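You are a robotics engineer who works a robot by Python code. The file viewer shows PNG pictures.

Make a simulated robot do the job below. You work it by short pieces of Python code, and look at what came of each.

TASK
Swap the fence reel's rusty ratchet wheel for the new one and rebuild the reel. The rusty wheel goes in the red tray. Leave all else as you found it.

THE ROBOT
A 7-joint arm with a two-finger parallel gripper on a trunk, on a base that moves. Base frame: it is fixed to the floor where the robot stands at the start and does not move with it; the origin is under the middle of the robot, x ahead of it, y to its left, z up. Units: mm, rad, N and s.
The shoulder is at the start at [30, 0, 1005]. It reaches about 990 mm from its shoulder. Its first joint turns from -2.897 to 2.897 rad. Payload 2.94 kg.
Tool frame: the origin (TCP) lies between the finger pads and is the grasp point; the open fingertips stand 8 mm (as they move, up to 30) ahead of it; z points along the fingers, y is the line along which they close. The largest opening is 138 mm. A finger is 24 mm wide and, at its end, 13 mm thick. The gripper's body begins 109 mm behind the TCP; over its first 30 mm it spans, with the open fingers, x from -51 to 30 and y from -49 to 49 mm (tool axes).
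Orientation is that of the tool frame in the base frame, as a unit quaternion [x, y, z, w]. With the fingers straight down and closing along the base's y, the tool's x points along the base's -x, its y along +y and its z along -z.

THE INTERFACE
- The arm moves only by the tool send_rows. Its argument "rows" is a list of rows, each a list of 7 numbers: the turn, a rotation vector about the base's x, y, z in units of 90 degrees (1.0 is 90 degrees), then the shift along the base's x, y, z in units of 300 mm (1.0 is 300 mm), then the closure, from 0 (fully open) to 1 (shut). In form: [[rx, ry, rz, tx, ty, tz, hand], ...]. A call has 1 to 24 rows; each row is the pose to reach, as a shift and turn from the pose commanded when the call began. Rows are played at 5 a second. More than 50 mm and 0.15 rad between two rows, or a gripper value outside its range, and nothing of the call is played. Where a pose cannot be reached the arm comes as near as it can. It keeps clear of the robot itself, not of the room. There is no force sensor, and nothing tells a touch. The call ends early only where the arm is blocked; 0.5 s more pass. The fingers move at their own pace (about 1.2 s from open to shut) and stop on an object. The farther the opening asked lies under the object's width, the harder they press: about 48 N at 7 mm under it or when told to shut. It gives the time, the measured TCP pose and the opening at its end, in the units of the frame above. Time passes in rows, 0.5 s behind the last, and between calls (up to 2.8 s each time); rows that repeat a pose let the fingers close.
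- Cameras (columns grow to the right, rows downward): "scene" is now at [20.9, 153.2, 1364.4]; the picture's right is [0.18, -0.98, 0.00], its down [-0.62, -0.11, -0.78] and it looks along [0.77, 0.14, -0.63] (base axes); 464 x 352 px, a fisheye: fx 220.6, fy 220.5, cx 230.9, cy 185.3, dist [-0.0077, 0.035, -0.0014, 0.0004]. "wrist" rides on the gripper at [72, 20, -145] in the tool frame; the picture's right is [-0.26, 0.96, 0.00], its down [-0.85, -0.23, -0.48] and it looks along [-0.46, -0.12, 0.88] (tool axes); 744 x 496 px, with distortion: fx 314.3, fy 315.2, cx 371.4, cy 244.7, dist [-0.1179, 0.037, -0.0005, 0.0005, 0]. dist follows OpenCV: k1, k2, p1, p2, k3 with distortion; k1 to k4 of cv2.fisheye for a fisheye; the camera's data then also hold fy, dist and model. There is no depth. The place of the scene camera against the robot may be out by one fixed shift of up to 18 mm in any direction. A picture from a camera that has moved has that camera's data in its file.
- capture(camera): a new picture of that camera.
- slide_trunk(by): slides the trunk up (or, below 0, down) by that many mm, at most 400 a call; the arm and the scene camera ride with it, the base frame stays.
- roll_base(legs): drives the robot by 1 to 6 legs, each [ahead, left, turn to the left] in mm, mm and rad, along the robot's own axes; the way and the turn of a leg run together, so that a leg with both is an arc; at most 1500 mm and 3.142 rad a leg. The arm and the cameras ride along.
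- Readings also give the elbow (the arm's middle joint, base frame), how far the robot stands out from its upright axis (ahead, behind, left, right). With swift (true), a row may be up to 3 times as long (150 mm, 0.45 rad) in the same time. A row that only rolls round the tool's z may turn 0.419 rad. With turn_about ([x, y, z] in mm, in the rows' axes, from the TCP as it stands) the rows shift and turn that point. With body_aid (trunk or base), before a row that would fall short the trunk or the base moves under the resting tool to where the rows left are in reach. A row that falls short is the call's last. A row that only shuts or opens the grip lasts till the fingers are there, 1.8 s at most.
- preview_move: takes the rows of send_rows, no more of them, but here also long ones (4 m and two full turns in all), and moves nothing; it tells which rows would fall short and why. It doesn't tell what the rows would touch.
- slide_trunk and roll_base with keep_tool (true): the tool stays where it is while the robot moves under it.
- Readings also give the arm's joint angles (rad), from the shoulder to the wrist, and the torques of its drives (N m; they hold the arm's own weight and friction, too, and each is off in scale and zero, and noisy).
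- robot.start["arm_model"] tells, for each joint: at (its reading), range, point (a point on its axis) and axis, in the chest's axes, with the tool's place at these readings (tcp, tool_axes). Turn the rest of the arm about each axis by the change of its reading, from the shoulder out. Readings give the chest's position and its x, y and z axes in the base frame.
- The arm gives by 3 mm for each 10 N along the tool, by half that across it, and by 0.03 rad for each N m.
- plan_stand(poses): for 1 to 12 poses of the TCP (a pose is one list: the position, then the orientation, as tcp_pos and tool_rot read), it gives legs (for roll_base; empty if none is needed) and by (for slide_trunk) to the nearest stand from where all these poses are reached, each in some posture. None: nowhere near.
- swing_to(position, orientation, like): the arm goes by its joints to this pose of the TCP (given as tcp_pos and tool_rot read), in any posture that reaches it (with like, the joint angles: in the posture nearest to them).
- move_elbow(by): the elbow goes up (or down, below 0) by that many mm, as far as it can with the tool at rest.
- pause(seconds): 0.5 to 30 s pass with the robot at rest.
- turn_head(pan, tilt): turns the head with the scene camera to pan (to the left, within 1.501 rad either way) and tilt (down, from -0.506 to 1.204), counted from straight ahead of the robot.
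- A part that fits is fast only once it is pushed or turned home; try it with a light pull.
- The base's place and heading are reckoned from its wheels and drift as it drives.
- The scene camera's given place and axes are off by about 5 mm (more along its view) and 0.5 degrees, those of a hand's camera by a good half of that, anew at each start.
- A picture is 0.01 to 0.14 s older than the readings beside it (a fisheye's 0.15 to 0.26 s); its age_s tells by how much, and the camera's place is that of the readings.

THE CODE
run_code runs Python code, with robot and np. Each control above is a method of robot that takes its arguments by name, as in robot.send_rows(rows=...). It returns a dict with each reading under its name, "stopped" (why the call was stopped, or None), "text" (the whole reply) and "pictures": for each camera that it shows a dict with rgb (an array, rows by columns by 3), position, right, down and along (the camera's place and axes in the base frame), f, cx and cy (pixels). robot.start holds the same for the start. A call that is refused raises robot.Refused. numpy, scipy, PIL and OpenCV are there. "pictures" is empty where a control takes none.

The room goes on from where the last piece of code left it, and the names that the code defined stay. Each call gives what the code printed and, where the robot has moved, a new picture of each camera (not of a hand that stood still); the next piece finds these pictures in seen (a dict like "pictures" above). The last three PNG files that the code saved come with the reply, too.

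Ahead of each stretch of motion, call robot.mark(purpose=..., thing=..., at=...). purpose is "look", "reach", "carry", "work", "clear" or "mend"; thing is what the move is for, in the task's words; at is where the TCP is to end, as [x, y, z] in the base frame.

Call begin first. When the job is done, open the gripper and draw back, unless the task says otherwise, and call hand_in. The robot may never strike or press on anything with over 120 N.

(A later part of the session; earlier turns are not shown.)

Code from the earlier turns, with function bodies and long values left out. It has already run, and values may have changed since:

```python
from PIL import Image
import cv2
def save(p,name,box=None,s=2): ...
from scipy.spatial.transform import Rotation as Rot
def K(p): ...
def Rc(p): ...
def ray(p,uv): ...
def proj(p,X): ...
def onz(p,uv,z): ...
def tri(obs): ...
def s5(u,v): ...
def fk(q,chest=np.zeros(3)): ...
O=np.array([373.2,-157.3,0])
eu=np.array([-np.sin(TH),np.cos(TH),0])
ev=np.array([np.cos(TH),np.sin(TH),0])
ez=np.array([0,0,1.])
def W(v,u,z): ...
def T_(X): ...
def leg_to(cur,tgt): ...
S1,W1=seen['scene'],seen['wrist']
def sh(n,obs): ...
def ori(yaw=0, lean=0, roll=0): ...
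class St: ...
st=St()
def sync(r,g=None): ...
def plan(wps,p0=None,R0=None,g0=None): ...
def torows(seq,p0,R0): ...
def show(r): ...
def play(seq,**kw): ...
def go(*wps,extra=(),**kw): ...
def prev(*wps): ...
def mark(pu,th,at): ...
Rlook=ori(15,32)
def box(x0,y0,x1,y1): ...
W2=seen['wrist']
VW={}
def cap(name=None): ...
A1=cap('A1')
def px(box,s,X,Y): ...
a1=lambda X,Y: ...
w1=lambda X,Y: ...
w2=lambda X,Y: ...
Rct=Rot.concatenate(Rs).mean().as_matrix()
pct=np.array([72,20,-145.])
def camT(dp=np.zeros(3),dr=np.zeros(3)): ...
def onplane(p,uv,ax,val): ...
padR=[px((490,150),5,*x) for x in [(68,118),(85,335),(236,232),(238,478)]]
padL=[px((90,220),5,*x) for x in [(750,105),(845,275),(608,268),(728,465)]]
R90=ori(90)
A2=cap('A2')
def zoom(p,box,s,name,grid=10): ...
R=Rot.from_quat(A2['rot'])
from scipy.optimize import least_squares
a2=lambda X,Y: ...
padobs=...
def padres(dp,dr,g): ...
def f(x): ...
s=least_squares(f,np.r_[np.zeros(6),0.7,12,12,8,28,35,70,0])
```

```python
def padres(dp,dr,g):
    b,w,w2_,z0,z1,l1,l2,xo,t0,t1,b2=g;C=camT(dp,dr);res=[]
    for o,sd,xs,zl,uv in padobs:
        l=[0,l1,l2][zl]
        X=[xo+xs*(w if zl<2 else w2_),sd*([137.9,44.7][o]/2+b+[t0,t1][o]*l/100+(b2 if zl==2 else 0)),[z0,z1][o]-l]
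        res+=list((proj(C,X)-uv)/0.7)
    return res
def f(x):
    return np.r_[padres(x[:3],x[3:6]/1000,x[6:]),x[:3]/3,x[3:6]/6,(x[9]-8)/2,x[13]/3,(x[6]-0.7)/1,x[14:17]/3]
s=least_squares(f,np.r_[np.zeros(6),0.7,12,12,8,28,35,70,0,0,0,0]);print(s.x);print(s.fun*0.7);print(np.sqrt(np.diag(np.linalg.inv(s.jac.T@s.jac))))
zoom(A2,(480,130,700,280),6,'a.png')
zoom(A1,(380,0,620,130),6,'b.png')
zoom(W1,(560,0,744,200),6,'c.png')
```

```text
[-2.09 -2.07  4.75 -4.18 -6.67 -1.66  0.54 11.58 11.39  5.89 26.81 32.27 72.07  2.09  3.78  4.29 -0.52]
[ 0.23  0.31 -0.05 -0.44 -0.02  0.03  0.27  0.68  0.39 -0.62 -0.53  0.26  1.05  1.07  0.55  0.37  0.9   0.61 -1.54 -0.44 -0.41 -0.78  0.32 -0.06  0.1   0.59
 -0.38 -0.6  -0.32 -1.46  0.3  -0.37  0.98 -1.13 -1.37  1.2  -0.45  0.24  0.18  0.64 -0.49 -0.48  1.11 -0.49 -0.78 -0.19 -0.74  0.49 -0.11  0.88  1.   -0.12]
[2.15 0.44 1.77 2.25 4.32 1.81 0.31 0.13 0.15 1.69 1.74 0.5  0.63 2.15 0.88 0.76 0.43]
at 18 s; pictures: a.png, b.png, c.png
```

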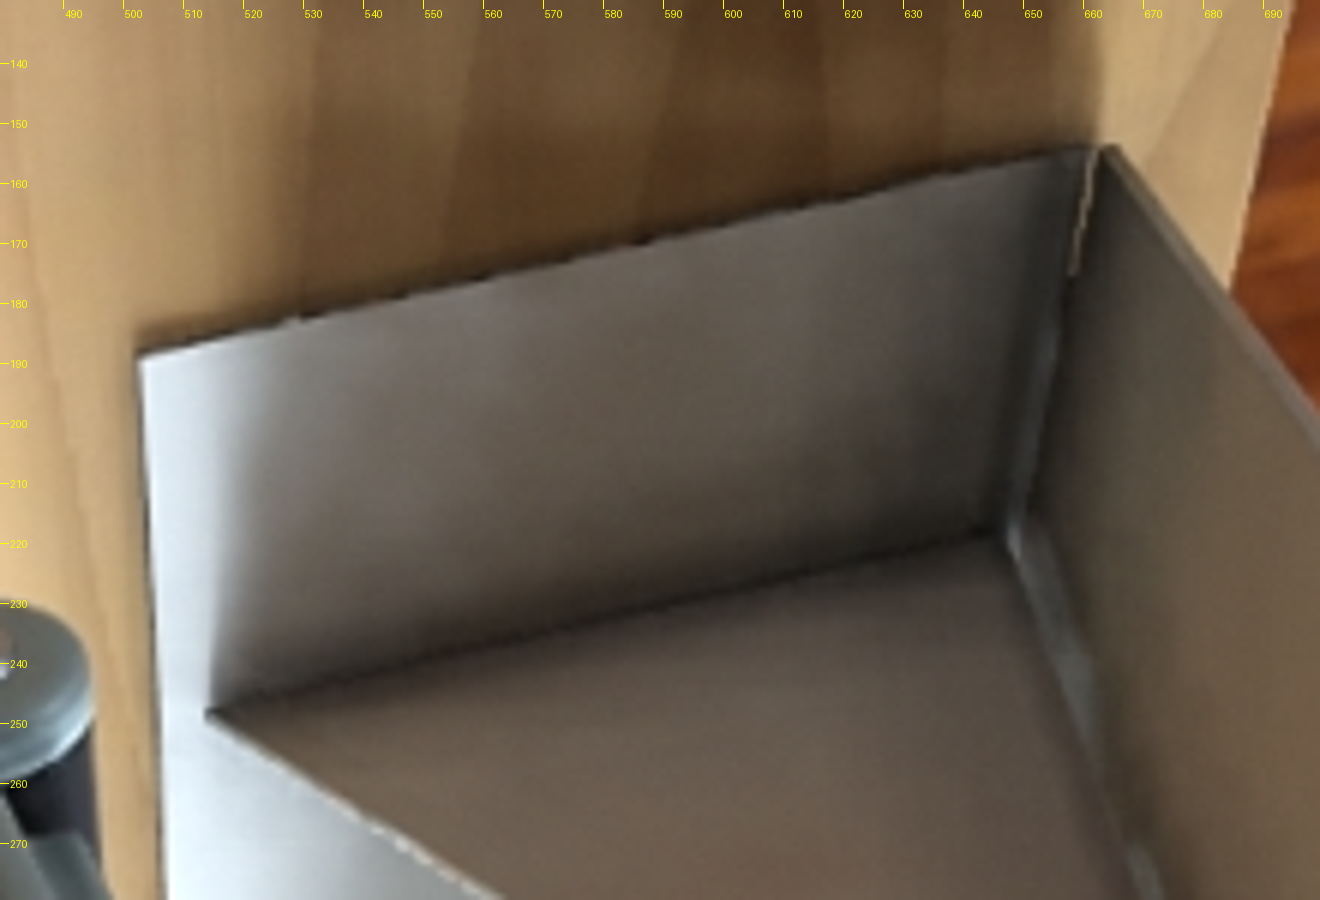

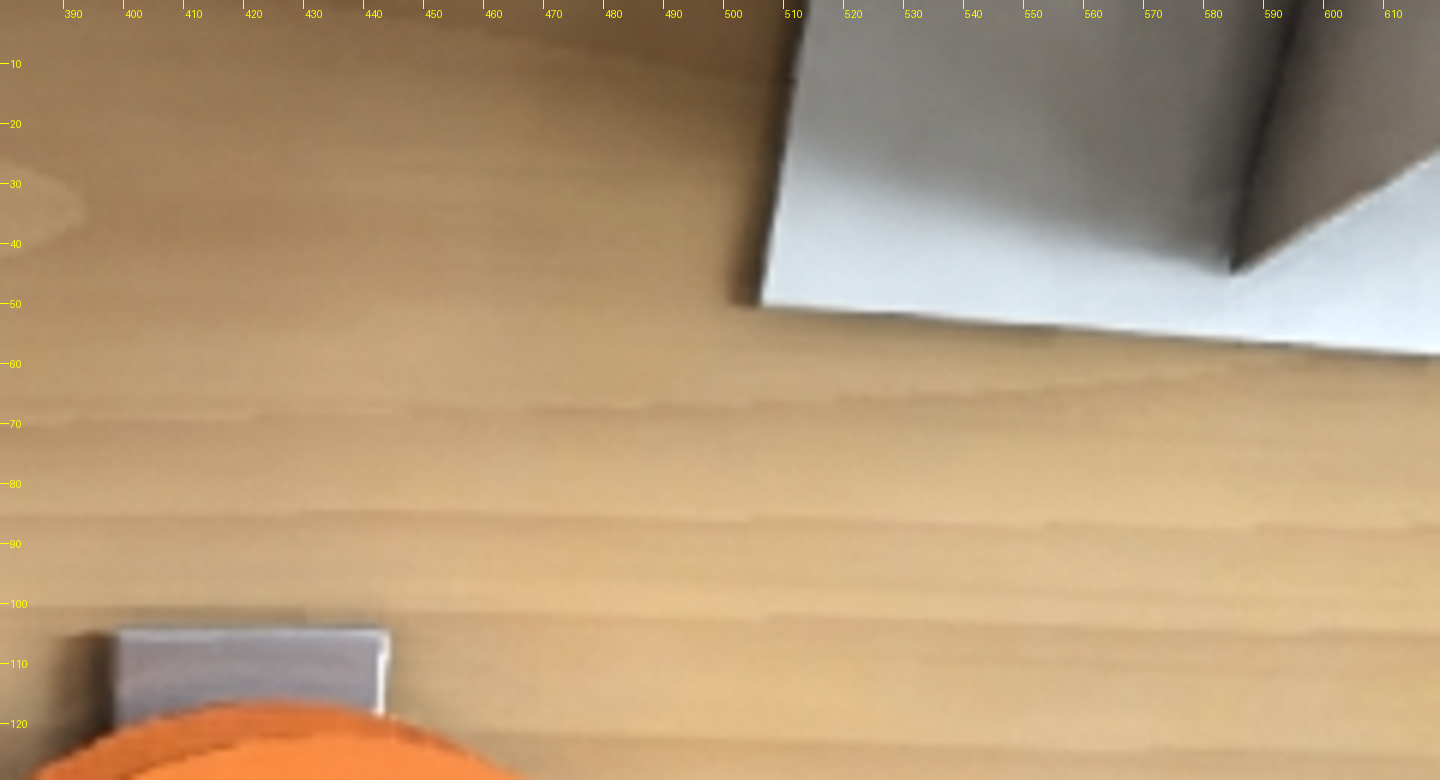

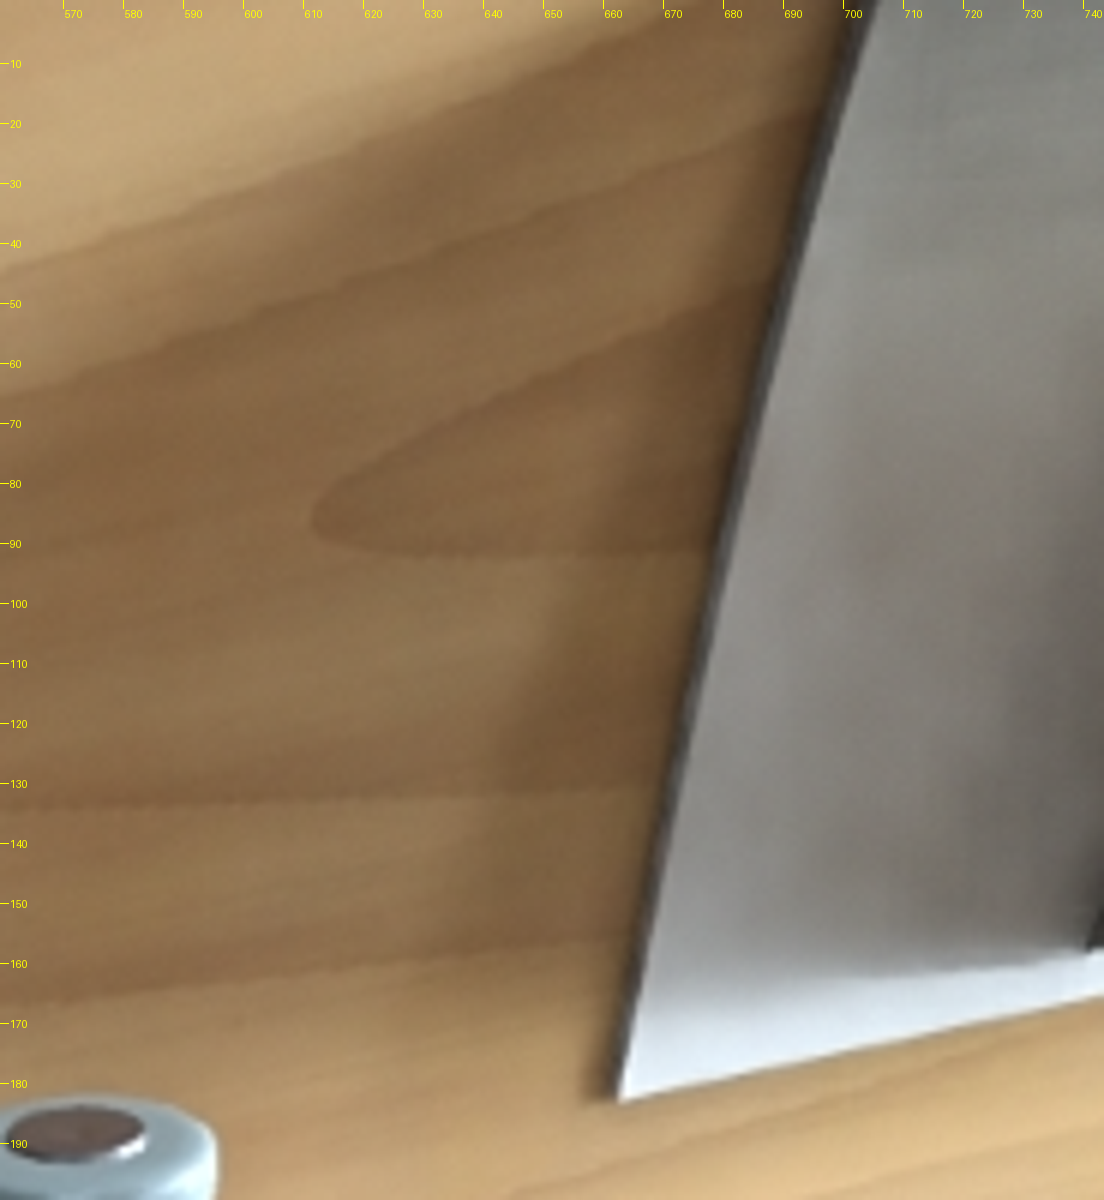

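```python
def addv(name,p,tcp,rot,cmd):
    p['tcp']=np.array(tcp,float);p['rot']=np.array(rot,float);p['cmd']=cmd;VW[name]=p
addv('W1',W1,[538.0,50.3,1015.1],[0.103,0.995,0,0],None)
addv('W2',W2,W(46.16,812.49,1252.4),(Rot.from_rotvec([-.002,.003,-.002])*Rlook).as_quat(),(W(45,812,1252),Rlook,0))
OBS={'bNL':{'A1':(473.5,197.3),'A2':(406.2,210.0),'W1':(630+776/14-.5,330+207/14-.5),'W2':w2(893,340)},
'bFL':{'A1':(466.4,249.3),'A2':(344.7,226.3),'W2':w2(988,463)},
'bFR':{'A1':(302.8,252.9),'A2':(269.5,18.2)},
'bNR':{'A1':(295.6,200.5),'W1':w1(335,730),'W2':w2(297,410)},
'capL':{'A1':(442.6,232.2),'A2':(364.9,192.1),'W2':w2(828,466)},
'capR':{'A1':(326.1,242.9),'A2':(314.2,45.1),'W2':w2(440,560)},
'shB':{'A1':(506.2,50.2),'A2':(502.7,189.0),'W1':(662.5,183.0)},
'shS':{'A1':(585.2,45.0),'A2':(513.7,248.3),'W1':(740.8,158.3)},
'wheel':{'A1':(113.5,216),'W1':(330,373.5)},
'pl1':{'A1':(73,185),'W1':(291,354)},
'pl2':{'A1':(139,173.5),'W1':(345,337)},
}
def toolmeas(p):
    Rm=Rot.from_quat(p['rot']);Rc2=Rot.from_matrix(Rc(p)@Rct.T)
    Rmean=Rot.concatenate([Rm,Rc2]).mean()
    return (p['tcp']+p['position']-Rmean.apply(pct))/2,Rmean
def mkcam(pt,Rt,he):
    c={k:A1[k] for k in ('f','fy','cx','cy','dist','model')};M=Rt.as_matrix()@Rot.from_rotvec(he[3:]/1000).as_matrix()@Rct
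    c.update(position=pt+Rt.apply(pct+he[:3]),right=M[:,0],down=M[:,1],along=M[:,2]);return c
def BA(OBS,pads=True,verbose=True):
    vs=sorted({v for o in OBS.values() for v in o});pn=list(OBS)
    M={v:toolmeas(VW[v]) for v in vs}
    X0=np.array([tri([(VW[v],np.array(uv)) for v,uv in OBS[n].items()])[0] for n in pn])
    g0=np.array([0.7,11.6,11.4,8,28,33,72,0,3,3,0])
    def unpack(x):
        he=x[:6];bias=x[6:12];g=x[12:23];dv=x[23:23+6*len(vs)].reshape(-1,6);X=x[23+6*len(vs):].reshape(-1,3)
        T={v:(M[v][0]+dv[i,:3],Rot.from_rotvec(dv[i,3:]/1000)*M[v][1]) for i,v in enumerate(vs)}
        return he,bias,g,dv,X,T
    def f(x,ret=False):
        he,bias,g,dv,X,T=unpack(x);res=[he[:3]/3,he[3:]/6,bias[:3]/1.2,bias[3:]/3,(dv[:,:3]/0.65).ravel(),(dv[:,3:]/2).ravel()]
        C={v:mkcam(*T[v],he) for v in vs};E={}
        for v in vs:
            if VW[v]['cmd'] is not None:
                res+=[(T[v][0]-VW[v]['cmd'][0]-bias[:3])/0.7,((T[v][1]*VW[v]['cmd'][1].inv()).as_rotvec()*1000-bias[3:])/4]
            ii=[i for i,n in enumerate(pn) if v in OBS[n]]
            e=np.atleast_2d(proj(C[v],X[ii]))-np.array([OBS[pn[i]][v] for i in ii]);res.append(e.ravel()/0.5);E[v]={pn[i]:np.round(k,1).tolist() for i,k in zip(ii,e)}
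        if pads: res+=[padres(he[:3],he[3:]/1000,g),[(g[3]-8)/1.5,g[7]/1.0,(g[0]-0.7)/1],g[8:]/4]
        else: res.append(g-g0)
        if ret: return C,E
        return np.concatenate([np.ravel(r) for r in res])
    s=least_squares(f,np.r_[np.zeros(12),g0,np.zeros(6*len(vs)),X0.ravel()])
    he,bias,g,dv,X,T=unpack(s.x);C,E=f(s.x,True);sd=np.sqrt(np.diag(np.linalg.inv(s.jac.T@s.jac)))
    if verbose:
        print('he',he,'sd',sd[:6],'\nbias',bias,'\npad',g,'cost',2*s.cost,len(s.fun)-len(s.x))
        for i,v in enumerate(vs): print(v,dv[i],E[v])
        for n,x in zip(pn,X): print(n,T_(x))
    return dict(he=he,bias=bias,g=g,C=C,T=T,X=dict(zip(pn,X)))
B0=BA(OBS,False);B=BA(OBS,True)
```

```text
he [-4.94 -1.2   2.44 -1.33 -3.72 -3.1 ] sd [0.83 0.88 2.42 2.11 2.24 2.67] 
bias [ 1.    0.57  0.14  0.72  1.77 -0.71] 
pad [ 0.7 11.6 11.4  8.  28.  33.  72.  -0.   3.   3.   0. ] cost 27.30735738366867 45
A1 [-0.36  0.19  0.19 -1.41 -0.1  -0.48] {'bNL': [-0.0, -0.1], 'bFL': [-0.3, 0.2], 'bFR': [0.4, -0.0], 'bNR': [0.3, -0.2], 'capL': [-0.2, -0.1], 'capR': [-0.2, -0.0], 'shB': [0.2, -0.2], 'shS': [-0.0, -0.0], 'wheel': [-0.2, 0.2], 'pl1': [0.3, -0.3], 'pl2': [-0.4, 0.4]}
A2 [-0.38 -0.39 -0.38  0.28  0.2   0.91] {'bNL': [-0.2, -0.2], 'bFL': [0.3, -0.1], 'bFR': [-0.1, -0.2], 'capL': [-0.0, 0.3], 'capR': [-0.0, 0.2], 'shB': [0.0, 0.1], 'shS': [-0.0, 0.0]}
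W1 [ 0.2  -0.13 -0.12  0.28 -0.13 -0.76] {'bNL': [0.2, -0.0], 'bNR': [-0.2, 0.2], 'shB': [-0.3, 0.2], 'shS': [0.0, -0.0], 'wheel': [0.2, -0.4], 'pl1': [-0.3, 0.5], 'pl2': [0.4, -0.6]}
W2 [ 0.25  0.16  0.27  0.03 -1.    0.98] {'bNL': [0.2, 0.1], 'bFL': [0.5, 0.2], 'bNR': [-0.1, 0.1], 'capL': [-0.2, -0.2], 'capR': [-0.2, -0.0]}
bNL [350.24 502.86 953.46]
bFL [397.38 503.56 954.05]
bFR [400.53 363.36 954.66]
bNR [353.46 361.8  953.26]
capL [374.33 477.5  967.45]
capR [376.49 387.9  981.63]
shB [234.88 560.53 826.16]
shS [226.43 643.69 826.31]
wheel [411.32  96.77 845.41]
pl1 [374.1   44.81 830.53]
pl2 [363.79 134.01 824.6 ]
he [-4.51 -1.88  5.39 -3.01 -4.47 -1.12] sd [0.68 0.3  1.31 1.46 2.04 1.36] 
bias [ 1.04  0.53  0.2   0.54  1.81 -0.9 ] 
pad [ 0.54 11.57 11.37  6.69 27.68 32.33 72.25 -0.04  3.77  4.43 -0.64] cost 72.99652170774456 80
A1 [-0.1   0.25  0.29 -1.6  -0.28 -0.23] {'bNL': [-0.0, -0.0], 'bFL': [-0.3, 0.2], 'bFR': [0.4, -0.0], 'bNR': [0.3, -0.1], 'capL': [-0.2, -0.0], 'capR': [-0.1, -0.0], 'shB': [0.2, -0.2], 'shS': [-0.0, -0.0], 'wheel': [-0.3, 0.3], 'pl1': [0.3, -0.3], 'pl2': [-0.4, 0.4]}
A2 [-0.43 -0.47 -0.33  0.18  0.14  0.78] {'bNL': [-0.1, -0.2], 'bFL': [0.4, -0.1], 'bFR': [-0.1, -0.2], 'capL': [-0.0, 0.3], 'capR': [-0.0, 0.1], 'shB': [-0.0, 0.1], 'shS': [-0.0, 0.0]}
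W1 [ 0.07  0.02 -0.35  0.41  0.5  -0.39] {'bNL': [0.2, -0.1], 'bNR': [-0.2, 0.1], 'shB': [-0.3, 0.3], 'shS': [0.0, -0.0], 'wheel': [0.2, -0.4], 'pl1': [-0.3, 0.5], 'pl2': [0.4, -0.6]}
W2 [ 0.15  0.05  0.33 -0.56 -0.6  -0.08] {'bNL': [0.2, 0.1], 'bFL': [0.6, 0.2], 'bNR': [-0.2, 0.2], 'capL': [-0.2, -0.2], 'capR': [-0.3, -0.1]}
bNL [350.67 502.62 950.36]
bFL [397.9  503.24 950.84]
bFR [400.81 362.77 951.21]
bNR [353.67 361.32 949.88]
capL [374.8  477.19 964.17]
capR [376.84 387.37 978.1 ]
shB [235.18 560.68 823.08]
shS [226.87 643.99 823.34]
wheel [411.11  95.92 841.55]
pl1 [373.76  43.98 826.55]
pl2 [363.59 133.33 820.74]
at 18 s; pictures: none, as the robot has not moved
```

```python
HE=B['he'].copy()
st.p=st.p+B['bias'][:3]
for p in VW.values():
    if p['cmd'] is not None: p['cmd']=(p['cmd'][0]+B['bias'][:3],p['cmd'][1],p['cmd'][2])
C1,C2=B['C']['A1'],B['C']['A2']
vL=T_(onz(C2,[px((310,160),10,*x) for x in [(605,137),(697,185),(750,270),(750,372),(698,462),(610,515),(508,518),(415,468)]],964.2))[:,:2]-[374.8,477.2]
vR=T_(onz(C2,[px((260,0),10,*x) for x in [(455,175),(585,168),(717,245),(790,372),(797,515),(738,652),(632,720),(500,735),(385,662),(308,540),(292,400),(345,262)]],978.1))[:,:2]-[376.8,387.4]
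for v in (vL,vR): print(np.degrees(np.arctan2(v[:,1],v[:,0]))%30,np.linalg.norm(v,axis=1))
def top(C,p,z,c,half=40,res=0.1,name=None,circles=(),grid=10):
    # bench-aligned view of plane z: up = +v, left = +u
    from PIL import ImageDraw
    hv,hu=(half,half) if np.isscalar(half) else half
    nv,nu=int(2*hv/res),int(2*hu/res)
    vv,uu=np.meshgrid(c[0]+hv-(np.arange(nv)+.5)*res,c[1]+hu-(np.arange(nu)+.5)*res,indexing='ij')
    X=O+vv[...,None]*ev+uu[...,None]*eu+z*ez
    cc=(X-C['position'])@Rc(C);x=cc[...,0]/cc[...,2];y=cc[...,1]/cc[...,2];r2=x*x+y*y;k1,k2,p1,p2,_=C['dist'];f_=1+k1*r2+k2*r2*r2
    mx=C['f']*(x*f_+2*p1*x*y+p2*(r2+2*x*x))+C['cx'];my=C['fy']*(y*f_+p1*(r2+2*y*y)+2*p2*x*y)+C['cy']
    arr=cv2.remap(p['rgb'],mx.astype('f4'),my.astype('f4'),cv2.INTER_CUBIC)
    if name is None and grid is None: return arr
    im=Image.fromarray(arr);d=ImageDraw.Draw(im);to=lambda v,u:((c[1]+hu-u)/res,(c[0]+hv-v)/res)
    if grid:
        for u in range(int((c[1]-hu)//grid+1)*grid,int(c[1]+hu),grid):
            X_=to(0,u)[0];d.line([(X_,0),(X_,8)],fill=(255,255,0));d.text((X_+2,8),str(u),fill=(255,255,0))
        for v in range(int((c[0]-hv)//grid+1)*grid,int(c[0]+hv),grid):
            Y=to(v,0)[1];d.line([(0,Y),(8,Y)],fill=(255,255,0));d.text((10,Y-5),str(v),fill=(255,255,0))
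    for v,u,rr in circles:
        x0,y0=to(v+rr,u+rr);x1,y1=to(v-rr,u-rr);d.ellipse([x0,y0,x1,y1],outline=(0,255,255))
        x0,y0=to(v,u);d.line([(x0-4,y0),(x0+4,y0)],fill=(0,255,255));d.line([(x0,y0-4),(x0,y0+4)],fill=(0,255,255))
    if name: im.save(name)
    return im
def side(ims,name):
    o=Image.new('RGB',(sum(i.width for i in ims),max(i.height for i in ims)));x=0
    for i in ims: o.paste(i,(x,0));x+=i.width
    o.save(name)
side([top(C,p,933,(376,410),(80,95),0.25,circles=[(376.8,387.4,70)]) for C,p in ((C1,A1),(C2,A2))],'a.png')
side([top(C,p,898,(376,477),(85,85),0.25,circles=[(374.8,477.2,75)]) for C,p in ((C1,A1),(C2,A2))],'b.png')
top(C1,A1,821,(330,330),(230,330),0.5,'c.png',grid=50)
```

```text
[29.94  0.9   2.09  1.71  0.46  0.36  1.2   0.74] [13.56 13.71 13.7  13.56 13.65 13.94 14.02 13.8 ]
[ 1.34  3.    0.83  1.25  2.04 29.99  1.03  0.26  0.45  0.23  1.8   1.43] [13.66 13.54 13.44 13.4  13.3  13.49 13.3  13.81 13.45 13.49 13.57 13.58]
at 18 s; pictures: a.png, b.png, c.png
```

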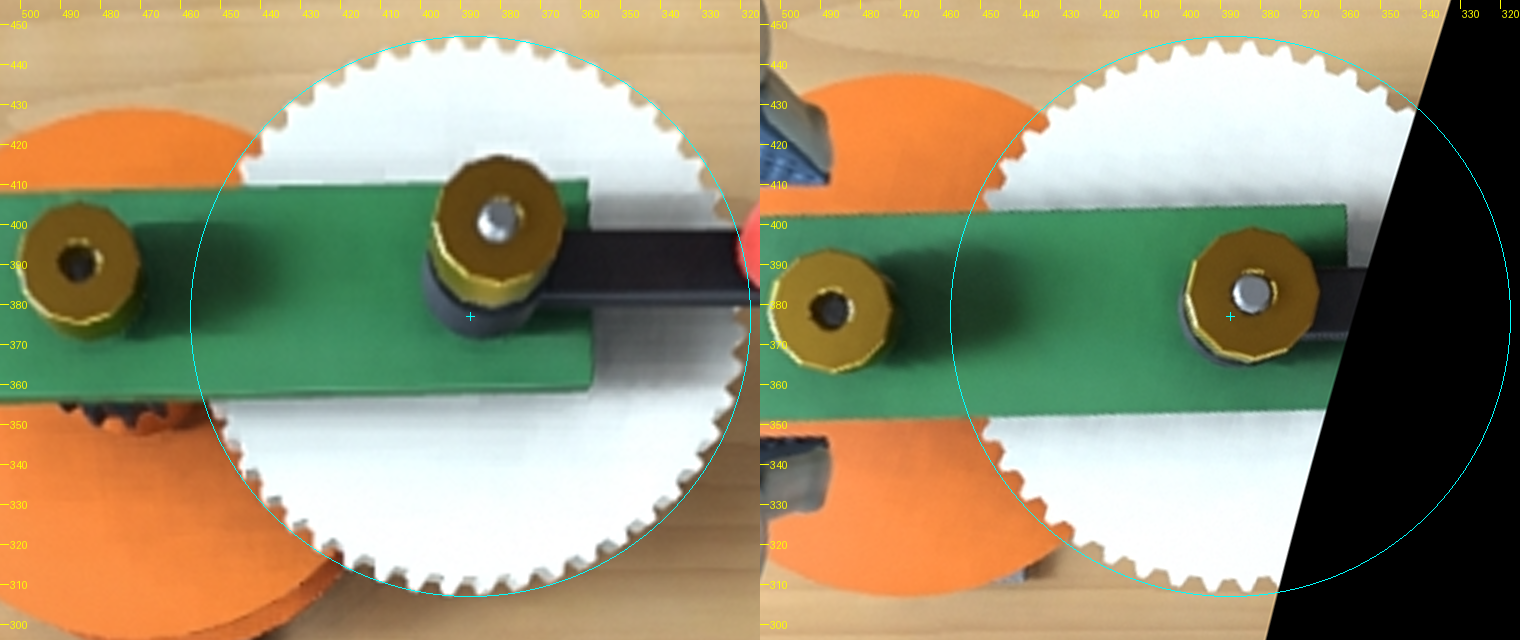

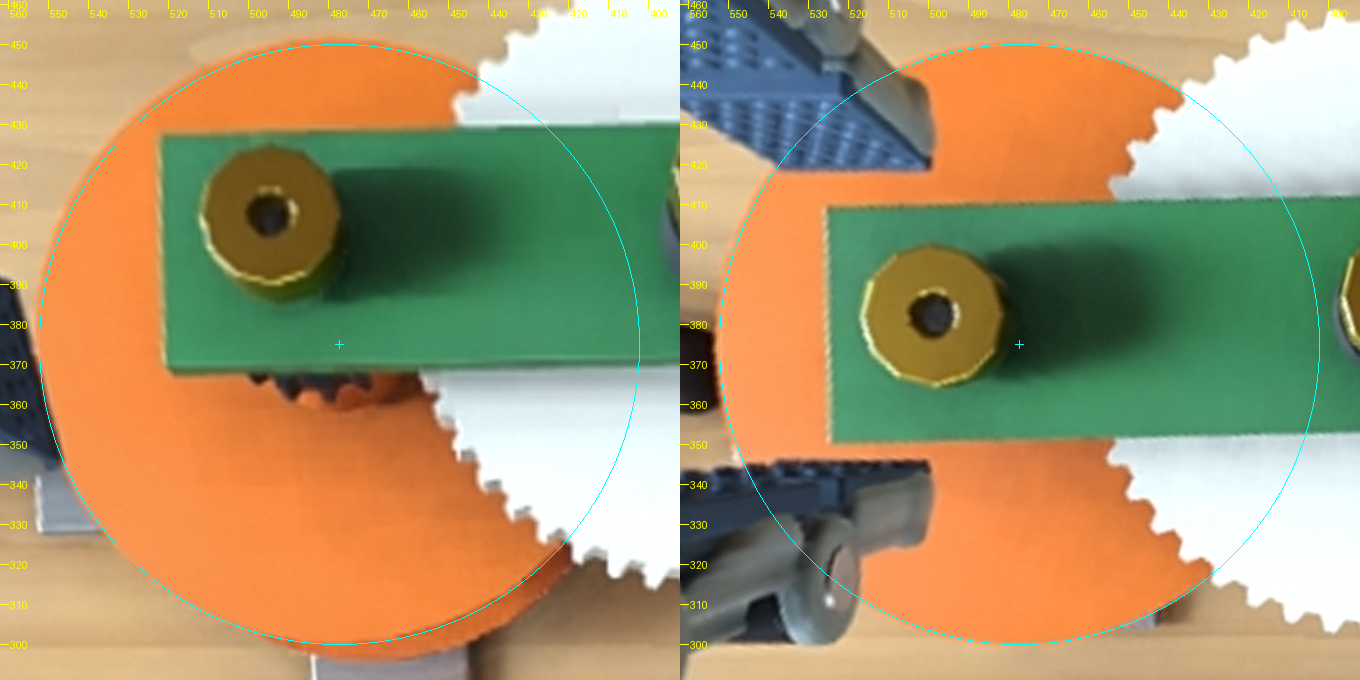

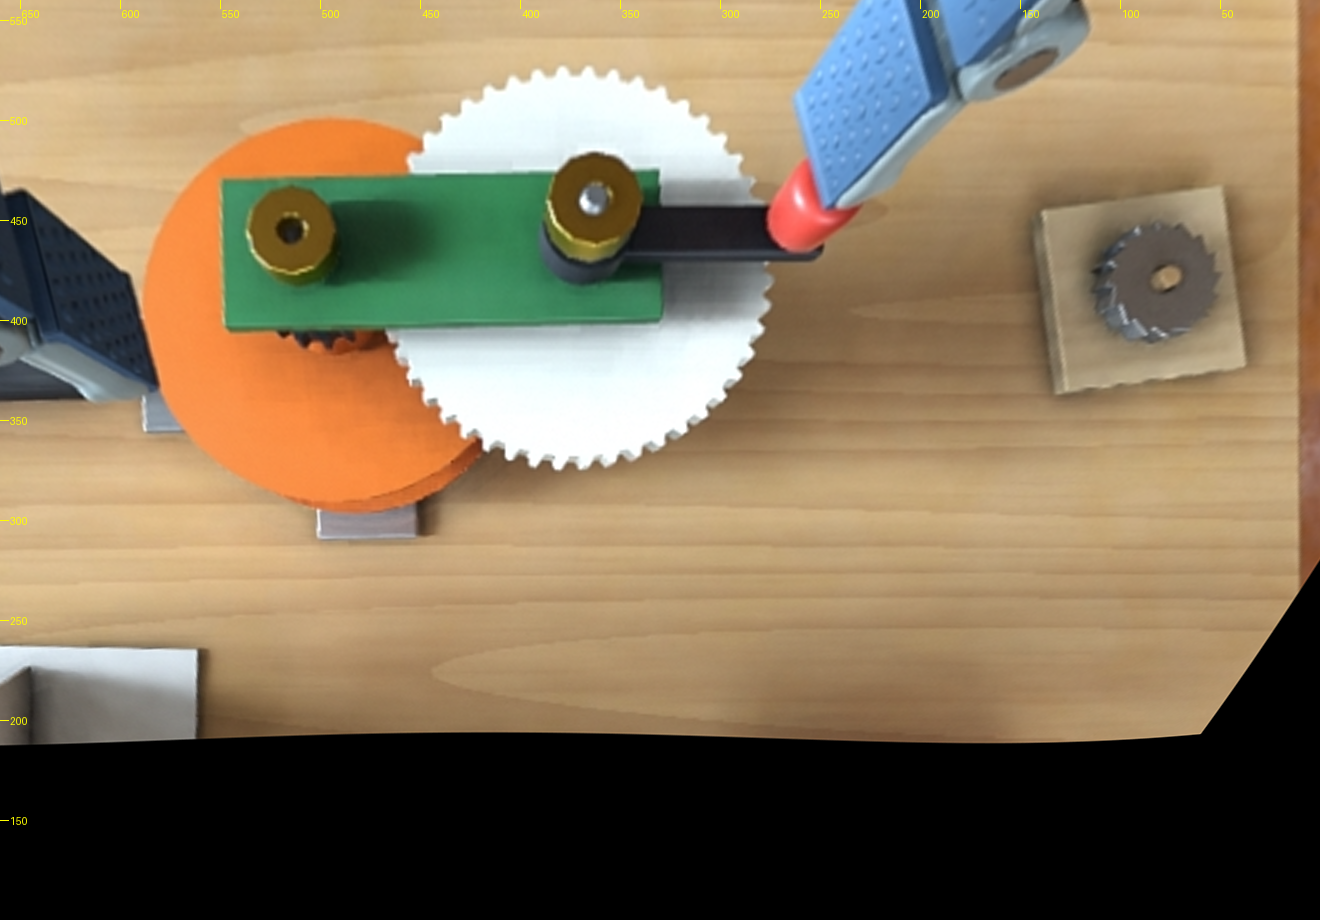

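```python
AL=np.array([374.8,477.2]);AR=np.array([376.8,387.4]);ZT=821.0;TIP=29.5
def gw(w): return float(np.clip(1-(w+0.8)/137.9,0,1))
RC=ori(76.2)
mark('reach','brass cap on the spool axle',(*AL,982.5))
r=go(dict(p=(*AL,1000),R=RC,g=gw(40),step=15,rad=8),dict(p=(*AL,982.5),step=10),extra=[gw(40),gw(18)])
A3=cap('A3')
zoom(A3,(290,150,450,290),8,'a.png')
```

```text
t 20.7 tcp [375.53 478.9  983.1 ] cmd [374.8 477.2 982.5] rot err [-2. -4. -4.] grip 25.9 stopped None
   q [-0.592, 1.401, -1.41, 1.005, 1.342, 1.524, -1.717] tau [0.47, -20.09, -7.35, -1.83, -0.5, 0.61, 0.02] trunk [-425.0, 29.0]
at 21 s; pictures: scene, wrist, a.png
```

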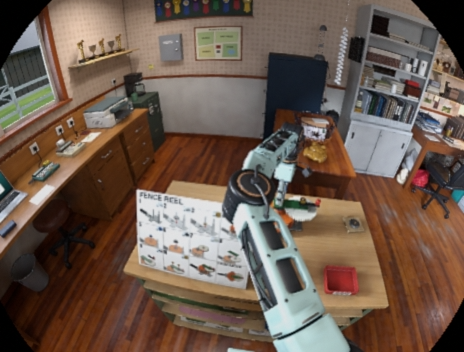

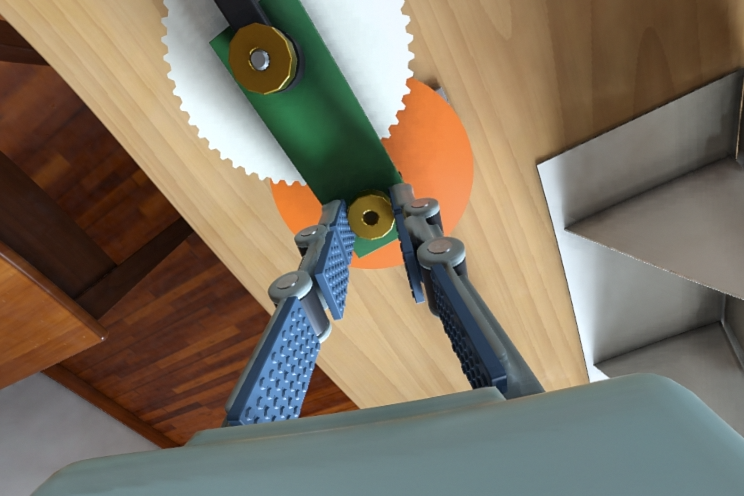

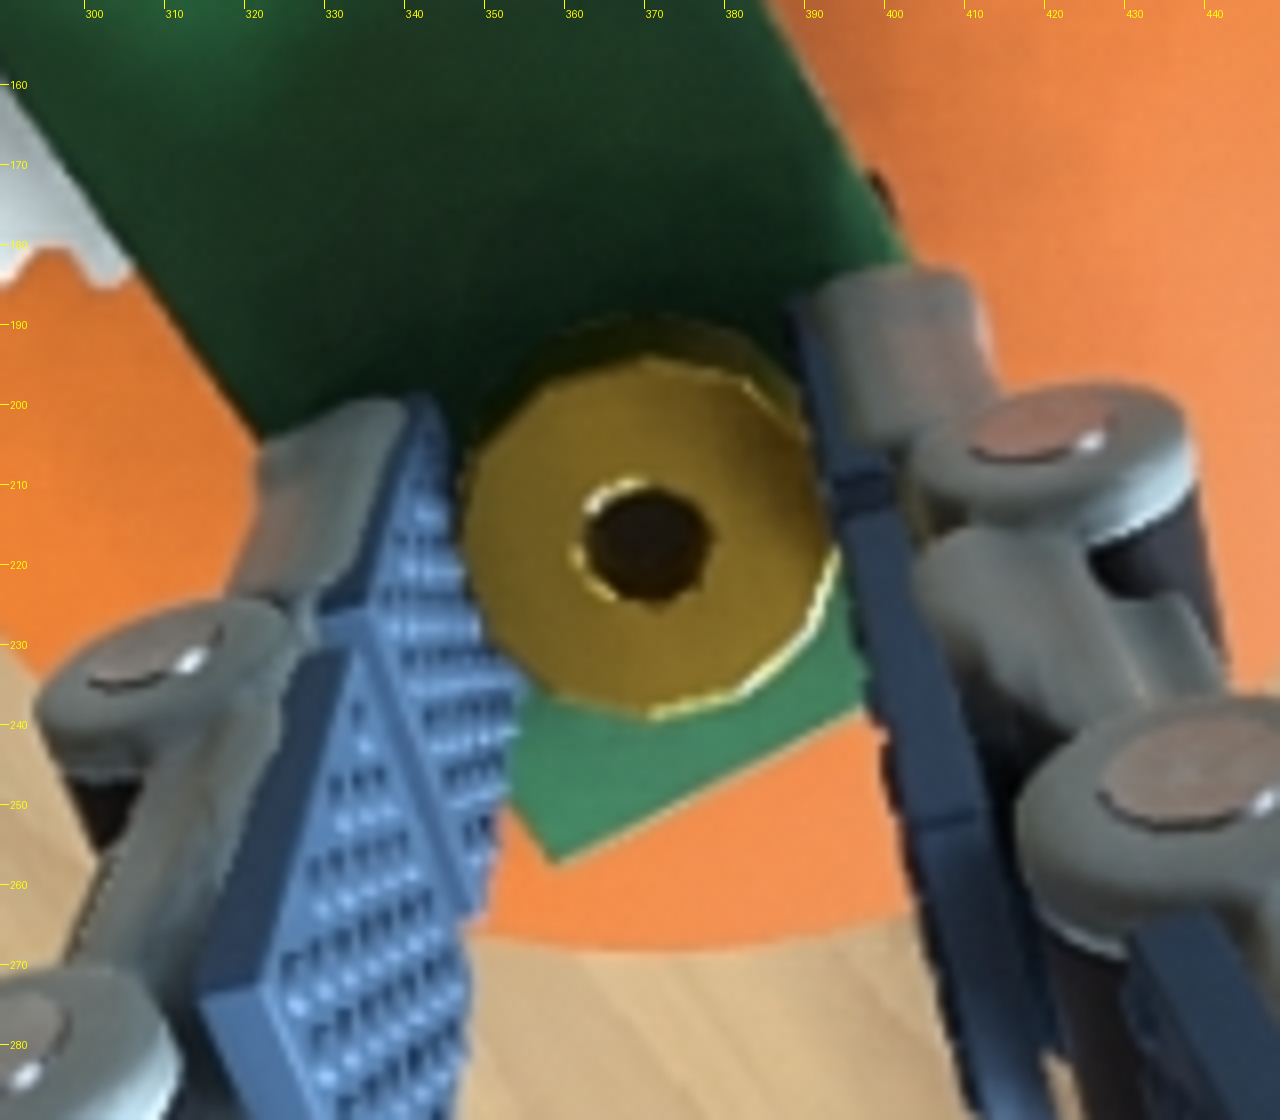

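```python
def CT(): return camT(HE[:3],HE[3:]/1000)
def inhand(uv,zt): return onplane(CT(),uv,2,zt)[0]
print(inhand((370.3,216.7),18.3))
mark('work','brass cap on the spool axle',(*AL,1012))
r=go(dict(p=(*AL,1012),step=4))
A4=cap('A4')
zoom(A4,(290,130,450,270),8,'a.png')
```

```text
[ 1.19  0.07 18.3 ]
t 23.1 tcp [ 375.47  476.74 1012.8 ] cmd [ 374.8  477.2 1012. ] rot err [-2. -4. -1.] grip 18.4 stopped None
   q [-0.583, 1.358, -1.415, 0.984, 1.307, 1.557, -1.707] tau [0.72, -21.19, -7.95, -2.81, -0.13, -0.2, -0.03] trunk [-425.0, 29.0]
at 23 s; pictures: scene, wrist, a.png
```

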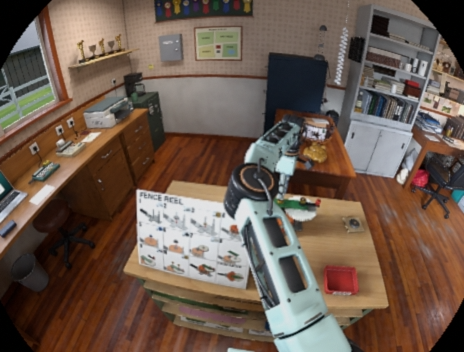

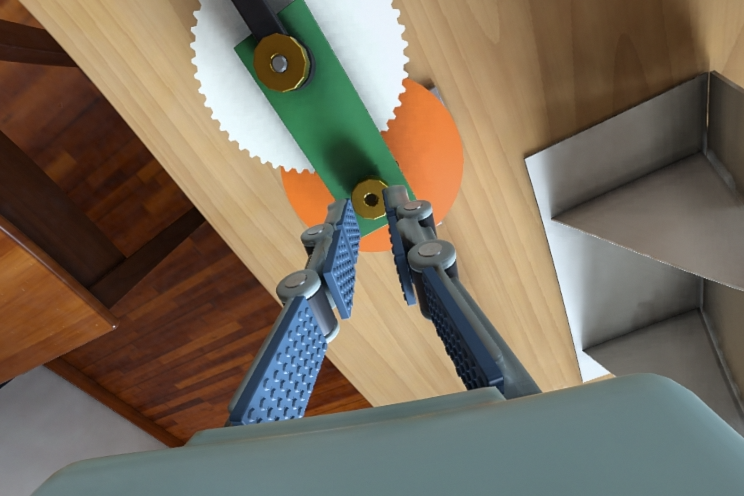

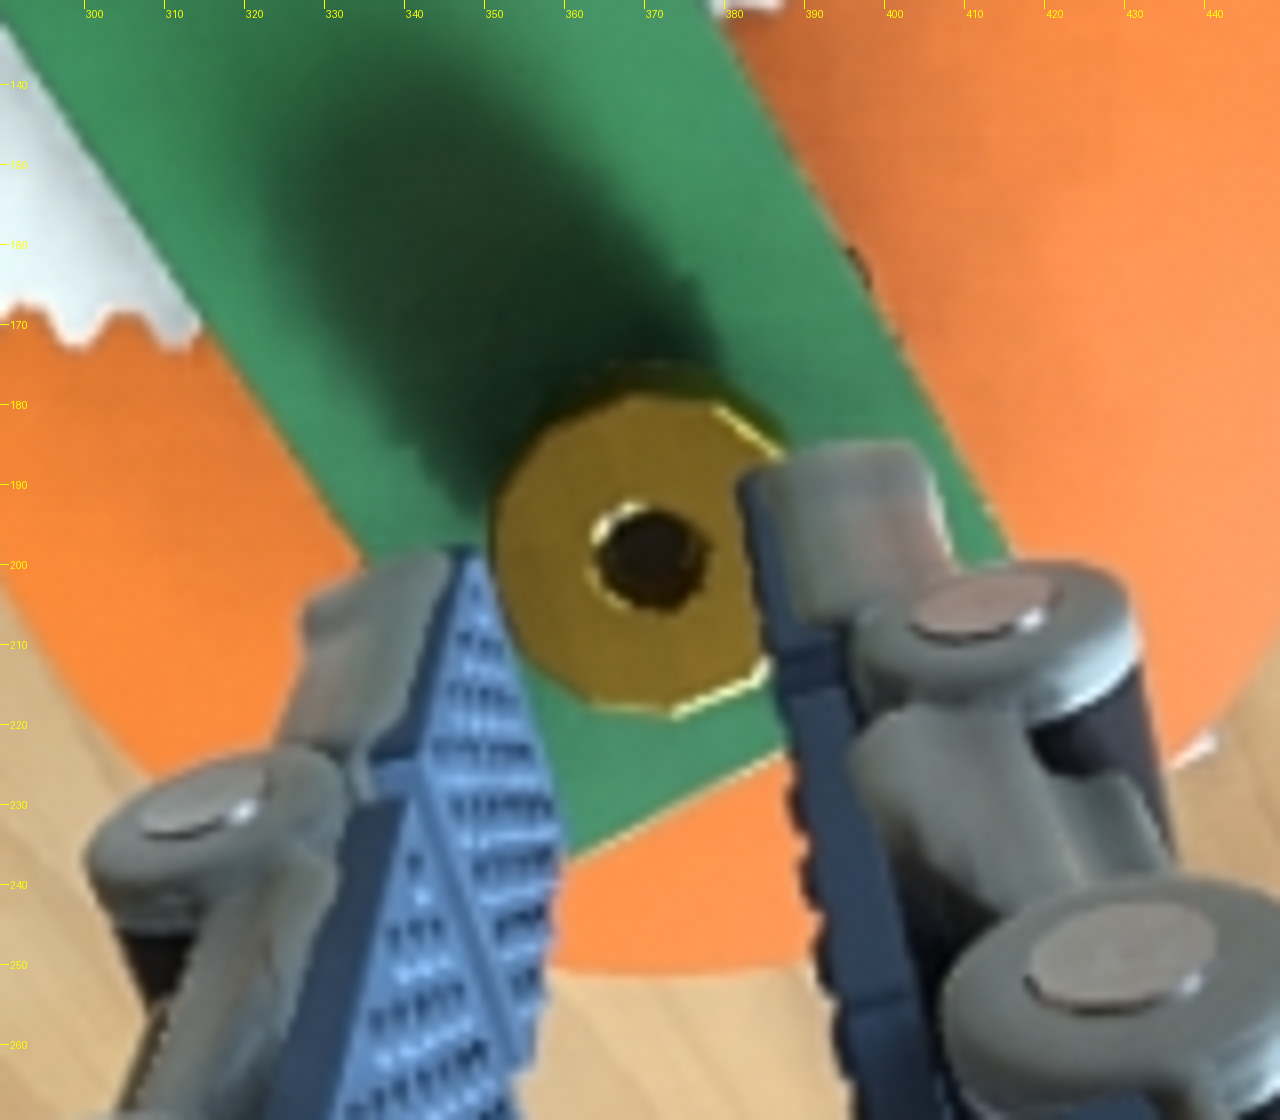

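```python
def fused(p,wc=0.45):
    pt,Rt=toolmeas(p)
    if p['cmd'] is not None:
        pt=(1-wc)*pt+wc*p['cmd'][0];Rt=Rot.from_rotvec(0.2*(p['cmd'][1]*Rt.inv()).as_rotvec())*Rt
    return pt,Rt
def CW(p): return mkcam(*fused(p),HE)
side([top(C,p,950.7,(376,432),(45,85),0.2,circles=[(*AL,13.6),(*AR,13.6)]) for C,p in ((C2,A2),(CW(A4),A4))],'a.png')
side([top(C,p,964.2,AL,22,0.08,circles=[(*AL,13.6)]) for C,p in ((C2,A2),(CW(A3),A3),(CW(A4),A4))],'b.png')
side([top(C,p,823,(280,520),(90,90),0.3,circles=[(235.2,560.7,3)]) for C,p in ((C2,A2),(CW(A4),A4))],'c.png')
```

```text
at 23 s; pictures: a.png, b.png, c.png
```

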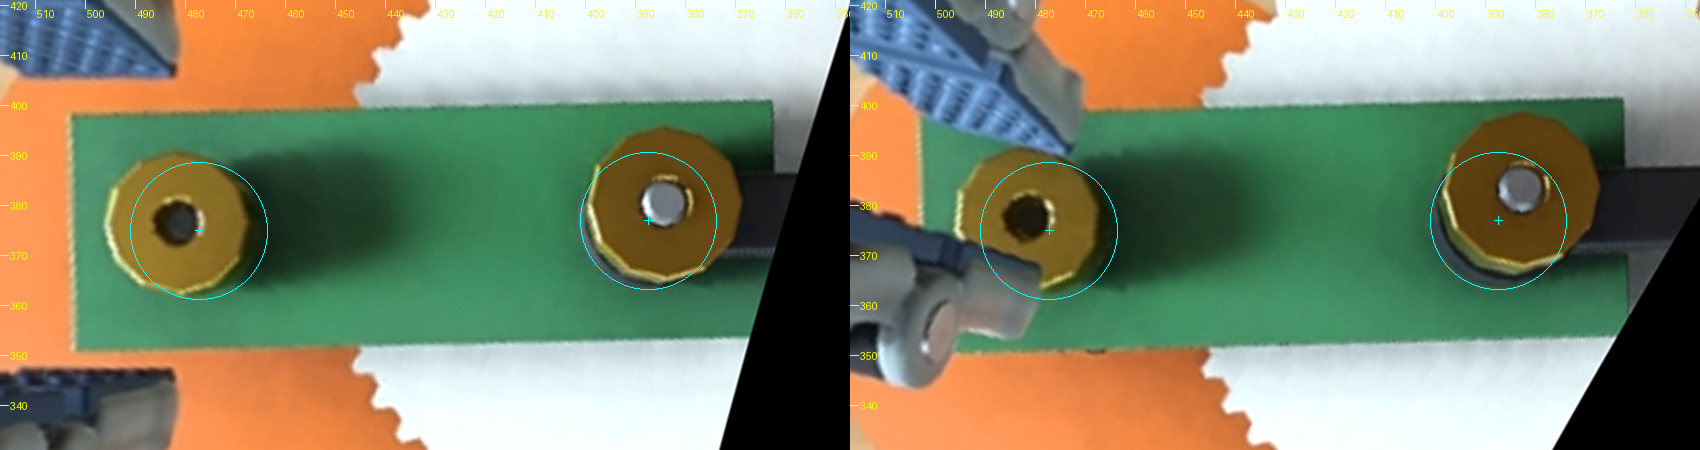

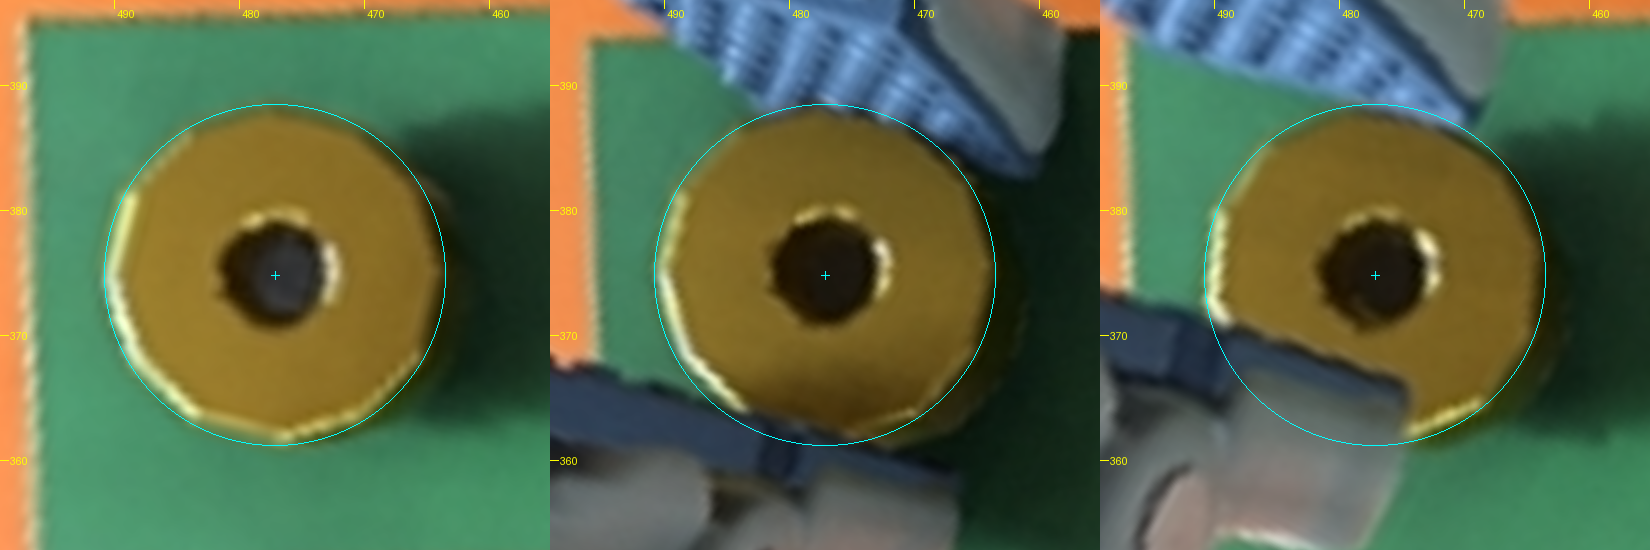

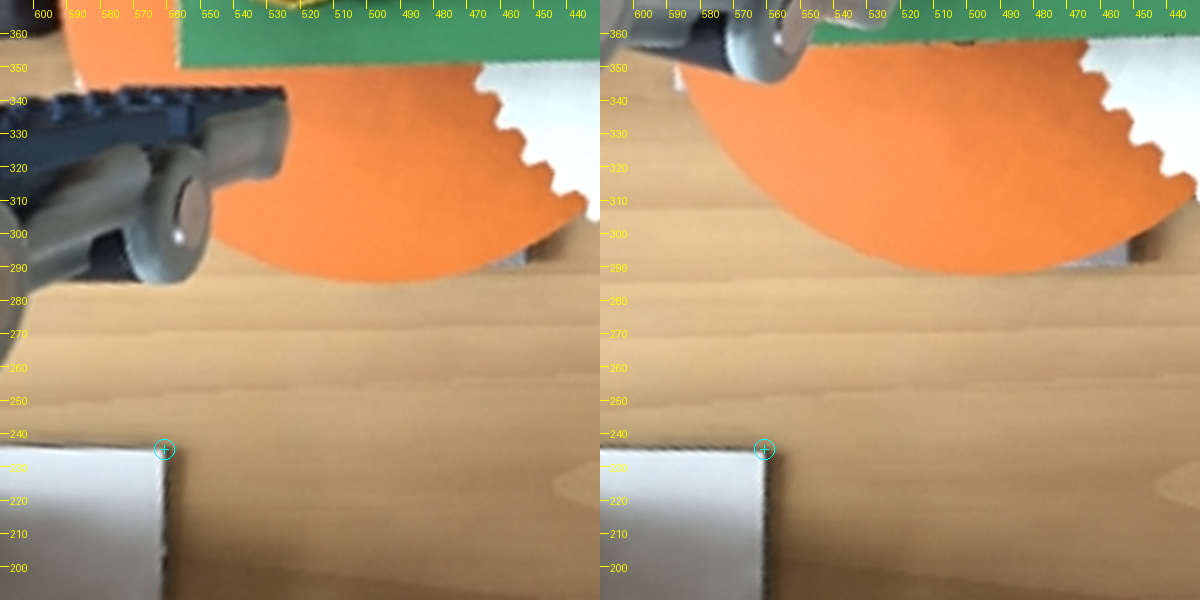

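```python
C4=CW(A4)
vv=T_(onz(C4,[px((290,130),8,*x) for x in [(625,393),(715,405),(540,430),(492,505),(585,705),(672,718),(762,682)]],964.2))[:,:2]
cc=T_(onz(C4,px((290,130),8,649,555),964.2))[:2];v=vv-cc
ang=np.degrees(np.arctan2(v[:,1],v[:,0]))%30;print(cc,ang)
def jac(q):
    T0=fk(q);J=np.zeros((6,7))
    for i in range(7):
        dq=np.array(q,float);dq[i]+=1e-5;T=fk(dq);J[:3,i]=(T[:3,3]-T0[:3,3])/1e-5/1000;J[3:,i]=Rot.from_matrix(T[:3,:3]@T0[:3,:3].T).as_rotvec()/1e-5
    return J
def force(r,r0):
    # force of the surroundings on the tool, bench axes (the chest is square to the bench)
    J=jac(r['joint angles'])[:3];dt=np.array(r['joint torques'])-np.array(r0['joint torques'])
    w=1/np.array([.5,.6,.6,.6,.25,.25,.15])
    return -np.linalg.lstsq(J.T*w[:,None],dt*w,rcond=None)[0]
r_free=st.r
yawc=75+np.median(ang);print(yawc)
RC=ori(yawc)
mark('mend','brass cap on the spool axle',(*AL,977.5))
r=go(dict(p=(*AL,998),R=RC,g=gw(36),step=6),dict(p=(*AL,977.5),step=6),extra=[1.0])
print('F',force(r,r_free))
A5=cap('A5');print(T_(toolmeas(A5)[0]))
zoom(A5,(290,150,450,290),8,'a.png')
```

```text
[374.96 476.65] [ 8.96  8.43 10.48 12.36  9.    8.59 11.13]
83.99514297722328
t 25.5 tcp [376.2  478.12 980.8 ] cmd [374.8 477.2 977.5] rot err [-2. -4. -3.] grip 25.7 stopped None
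   q [-0.588, 1.389, -1.386, 1.004, 1.319, 1.511, -1.852] tau [1.05, -18.84, -6.73, -1.57, -0.26, 0.34, -0.03] trunk [-425.0, 29.0]
F [2.11 0.41 3.44]
[375.25 477.48 980.4 ]
at 26 s; pictures: scene, wrist, a.png
```

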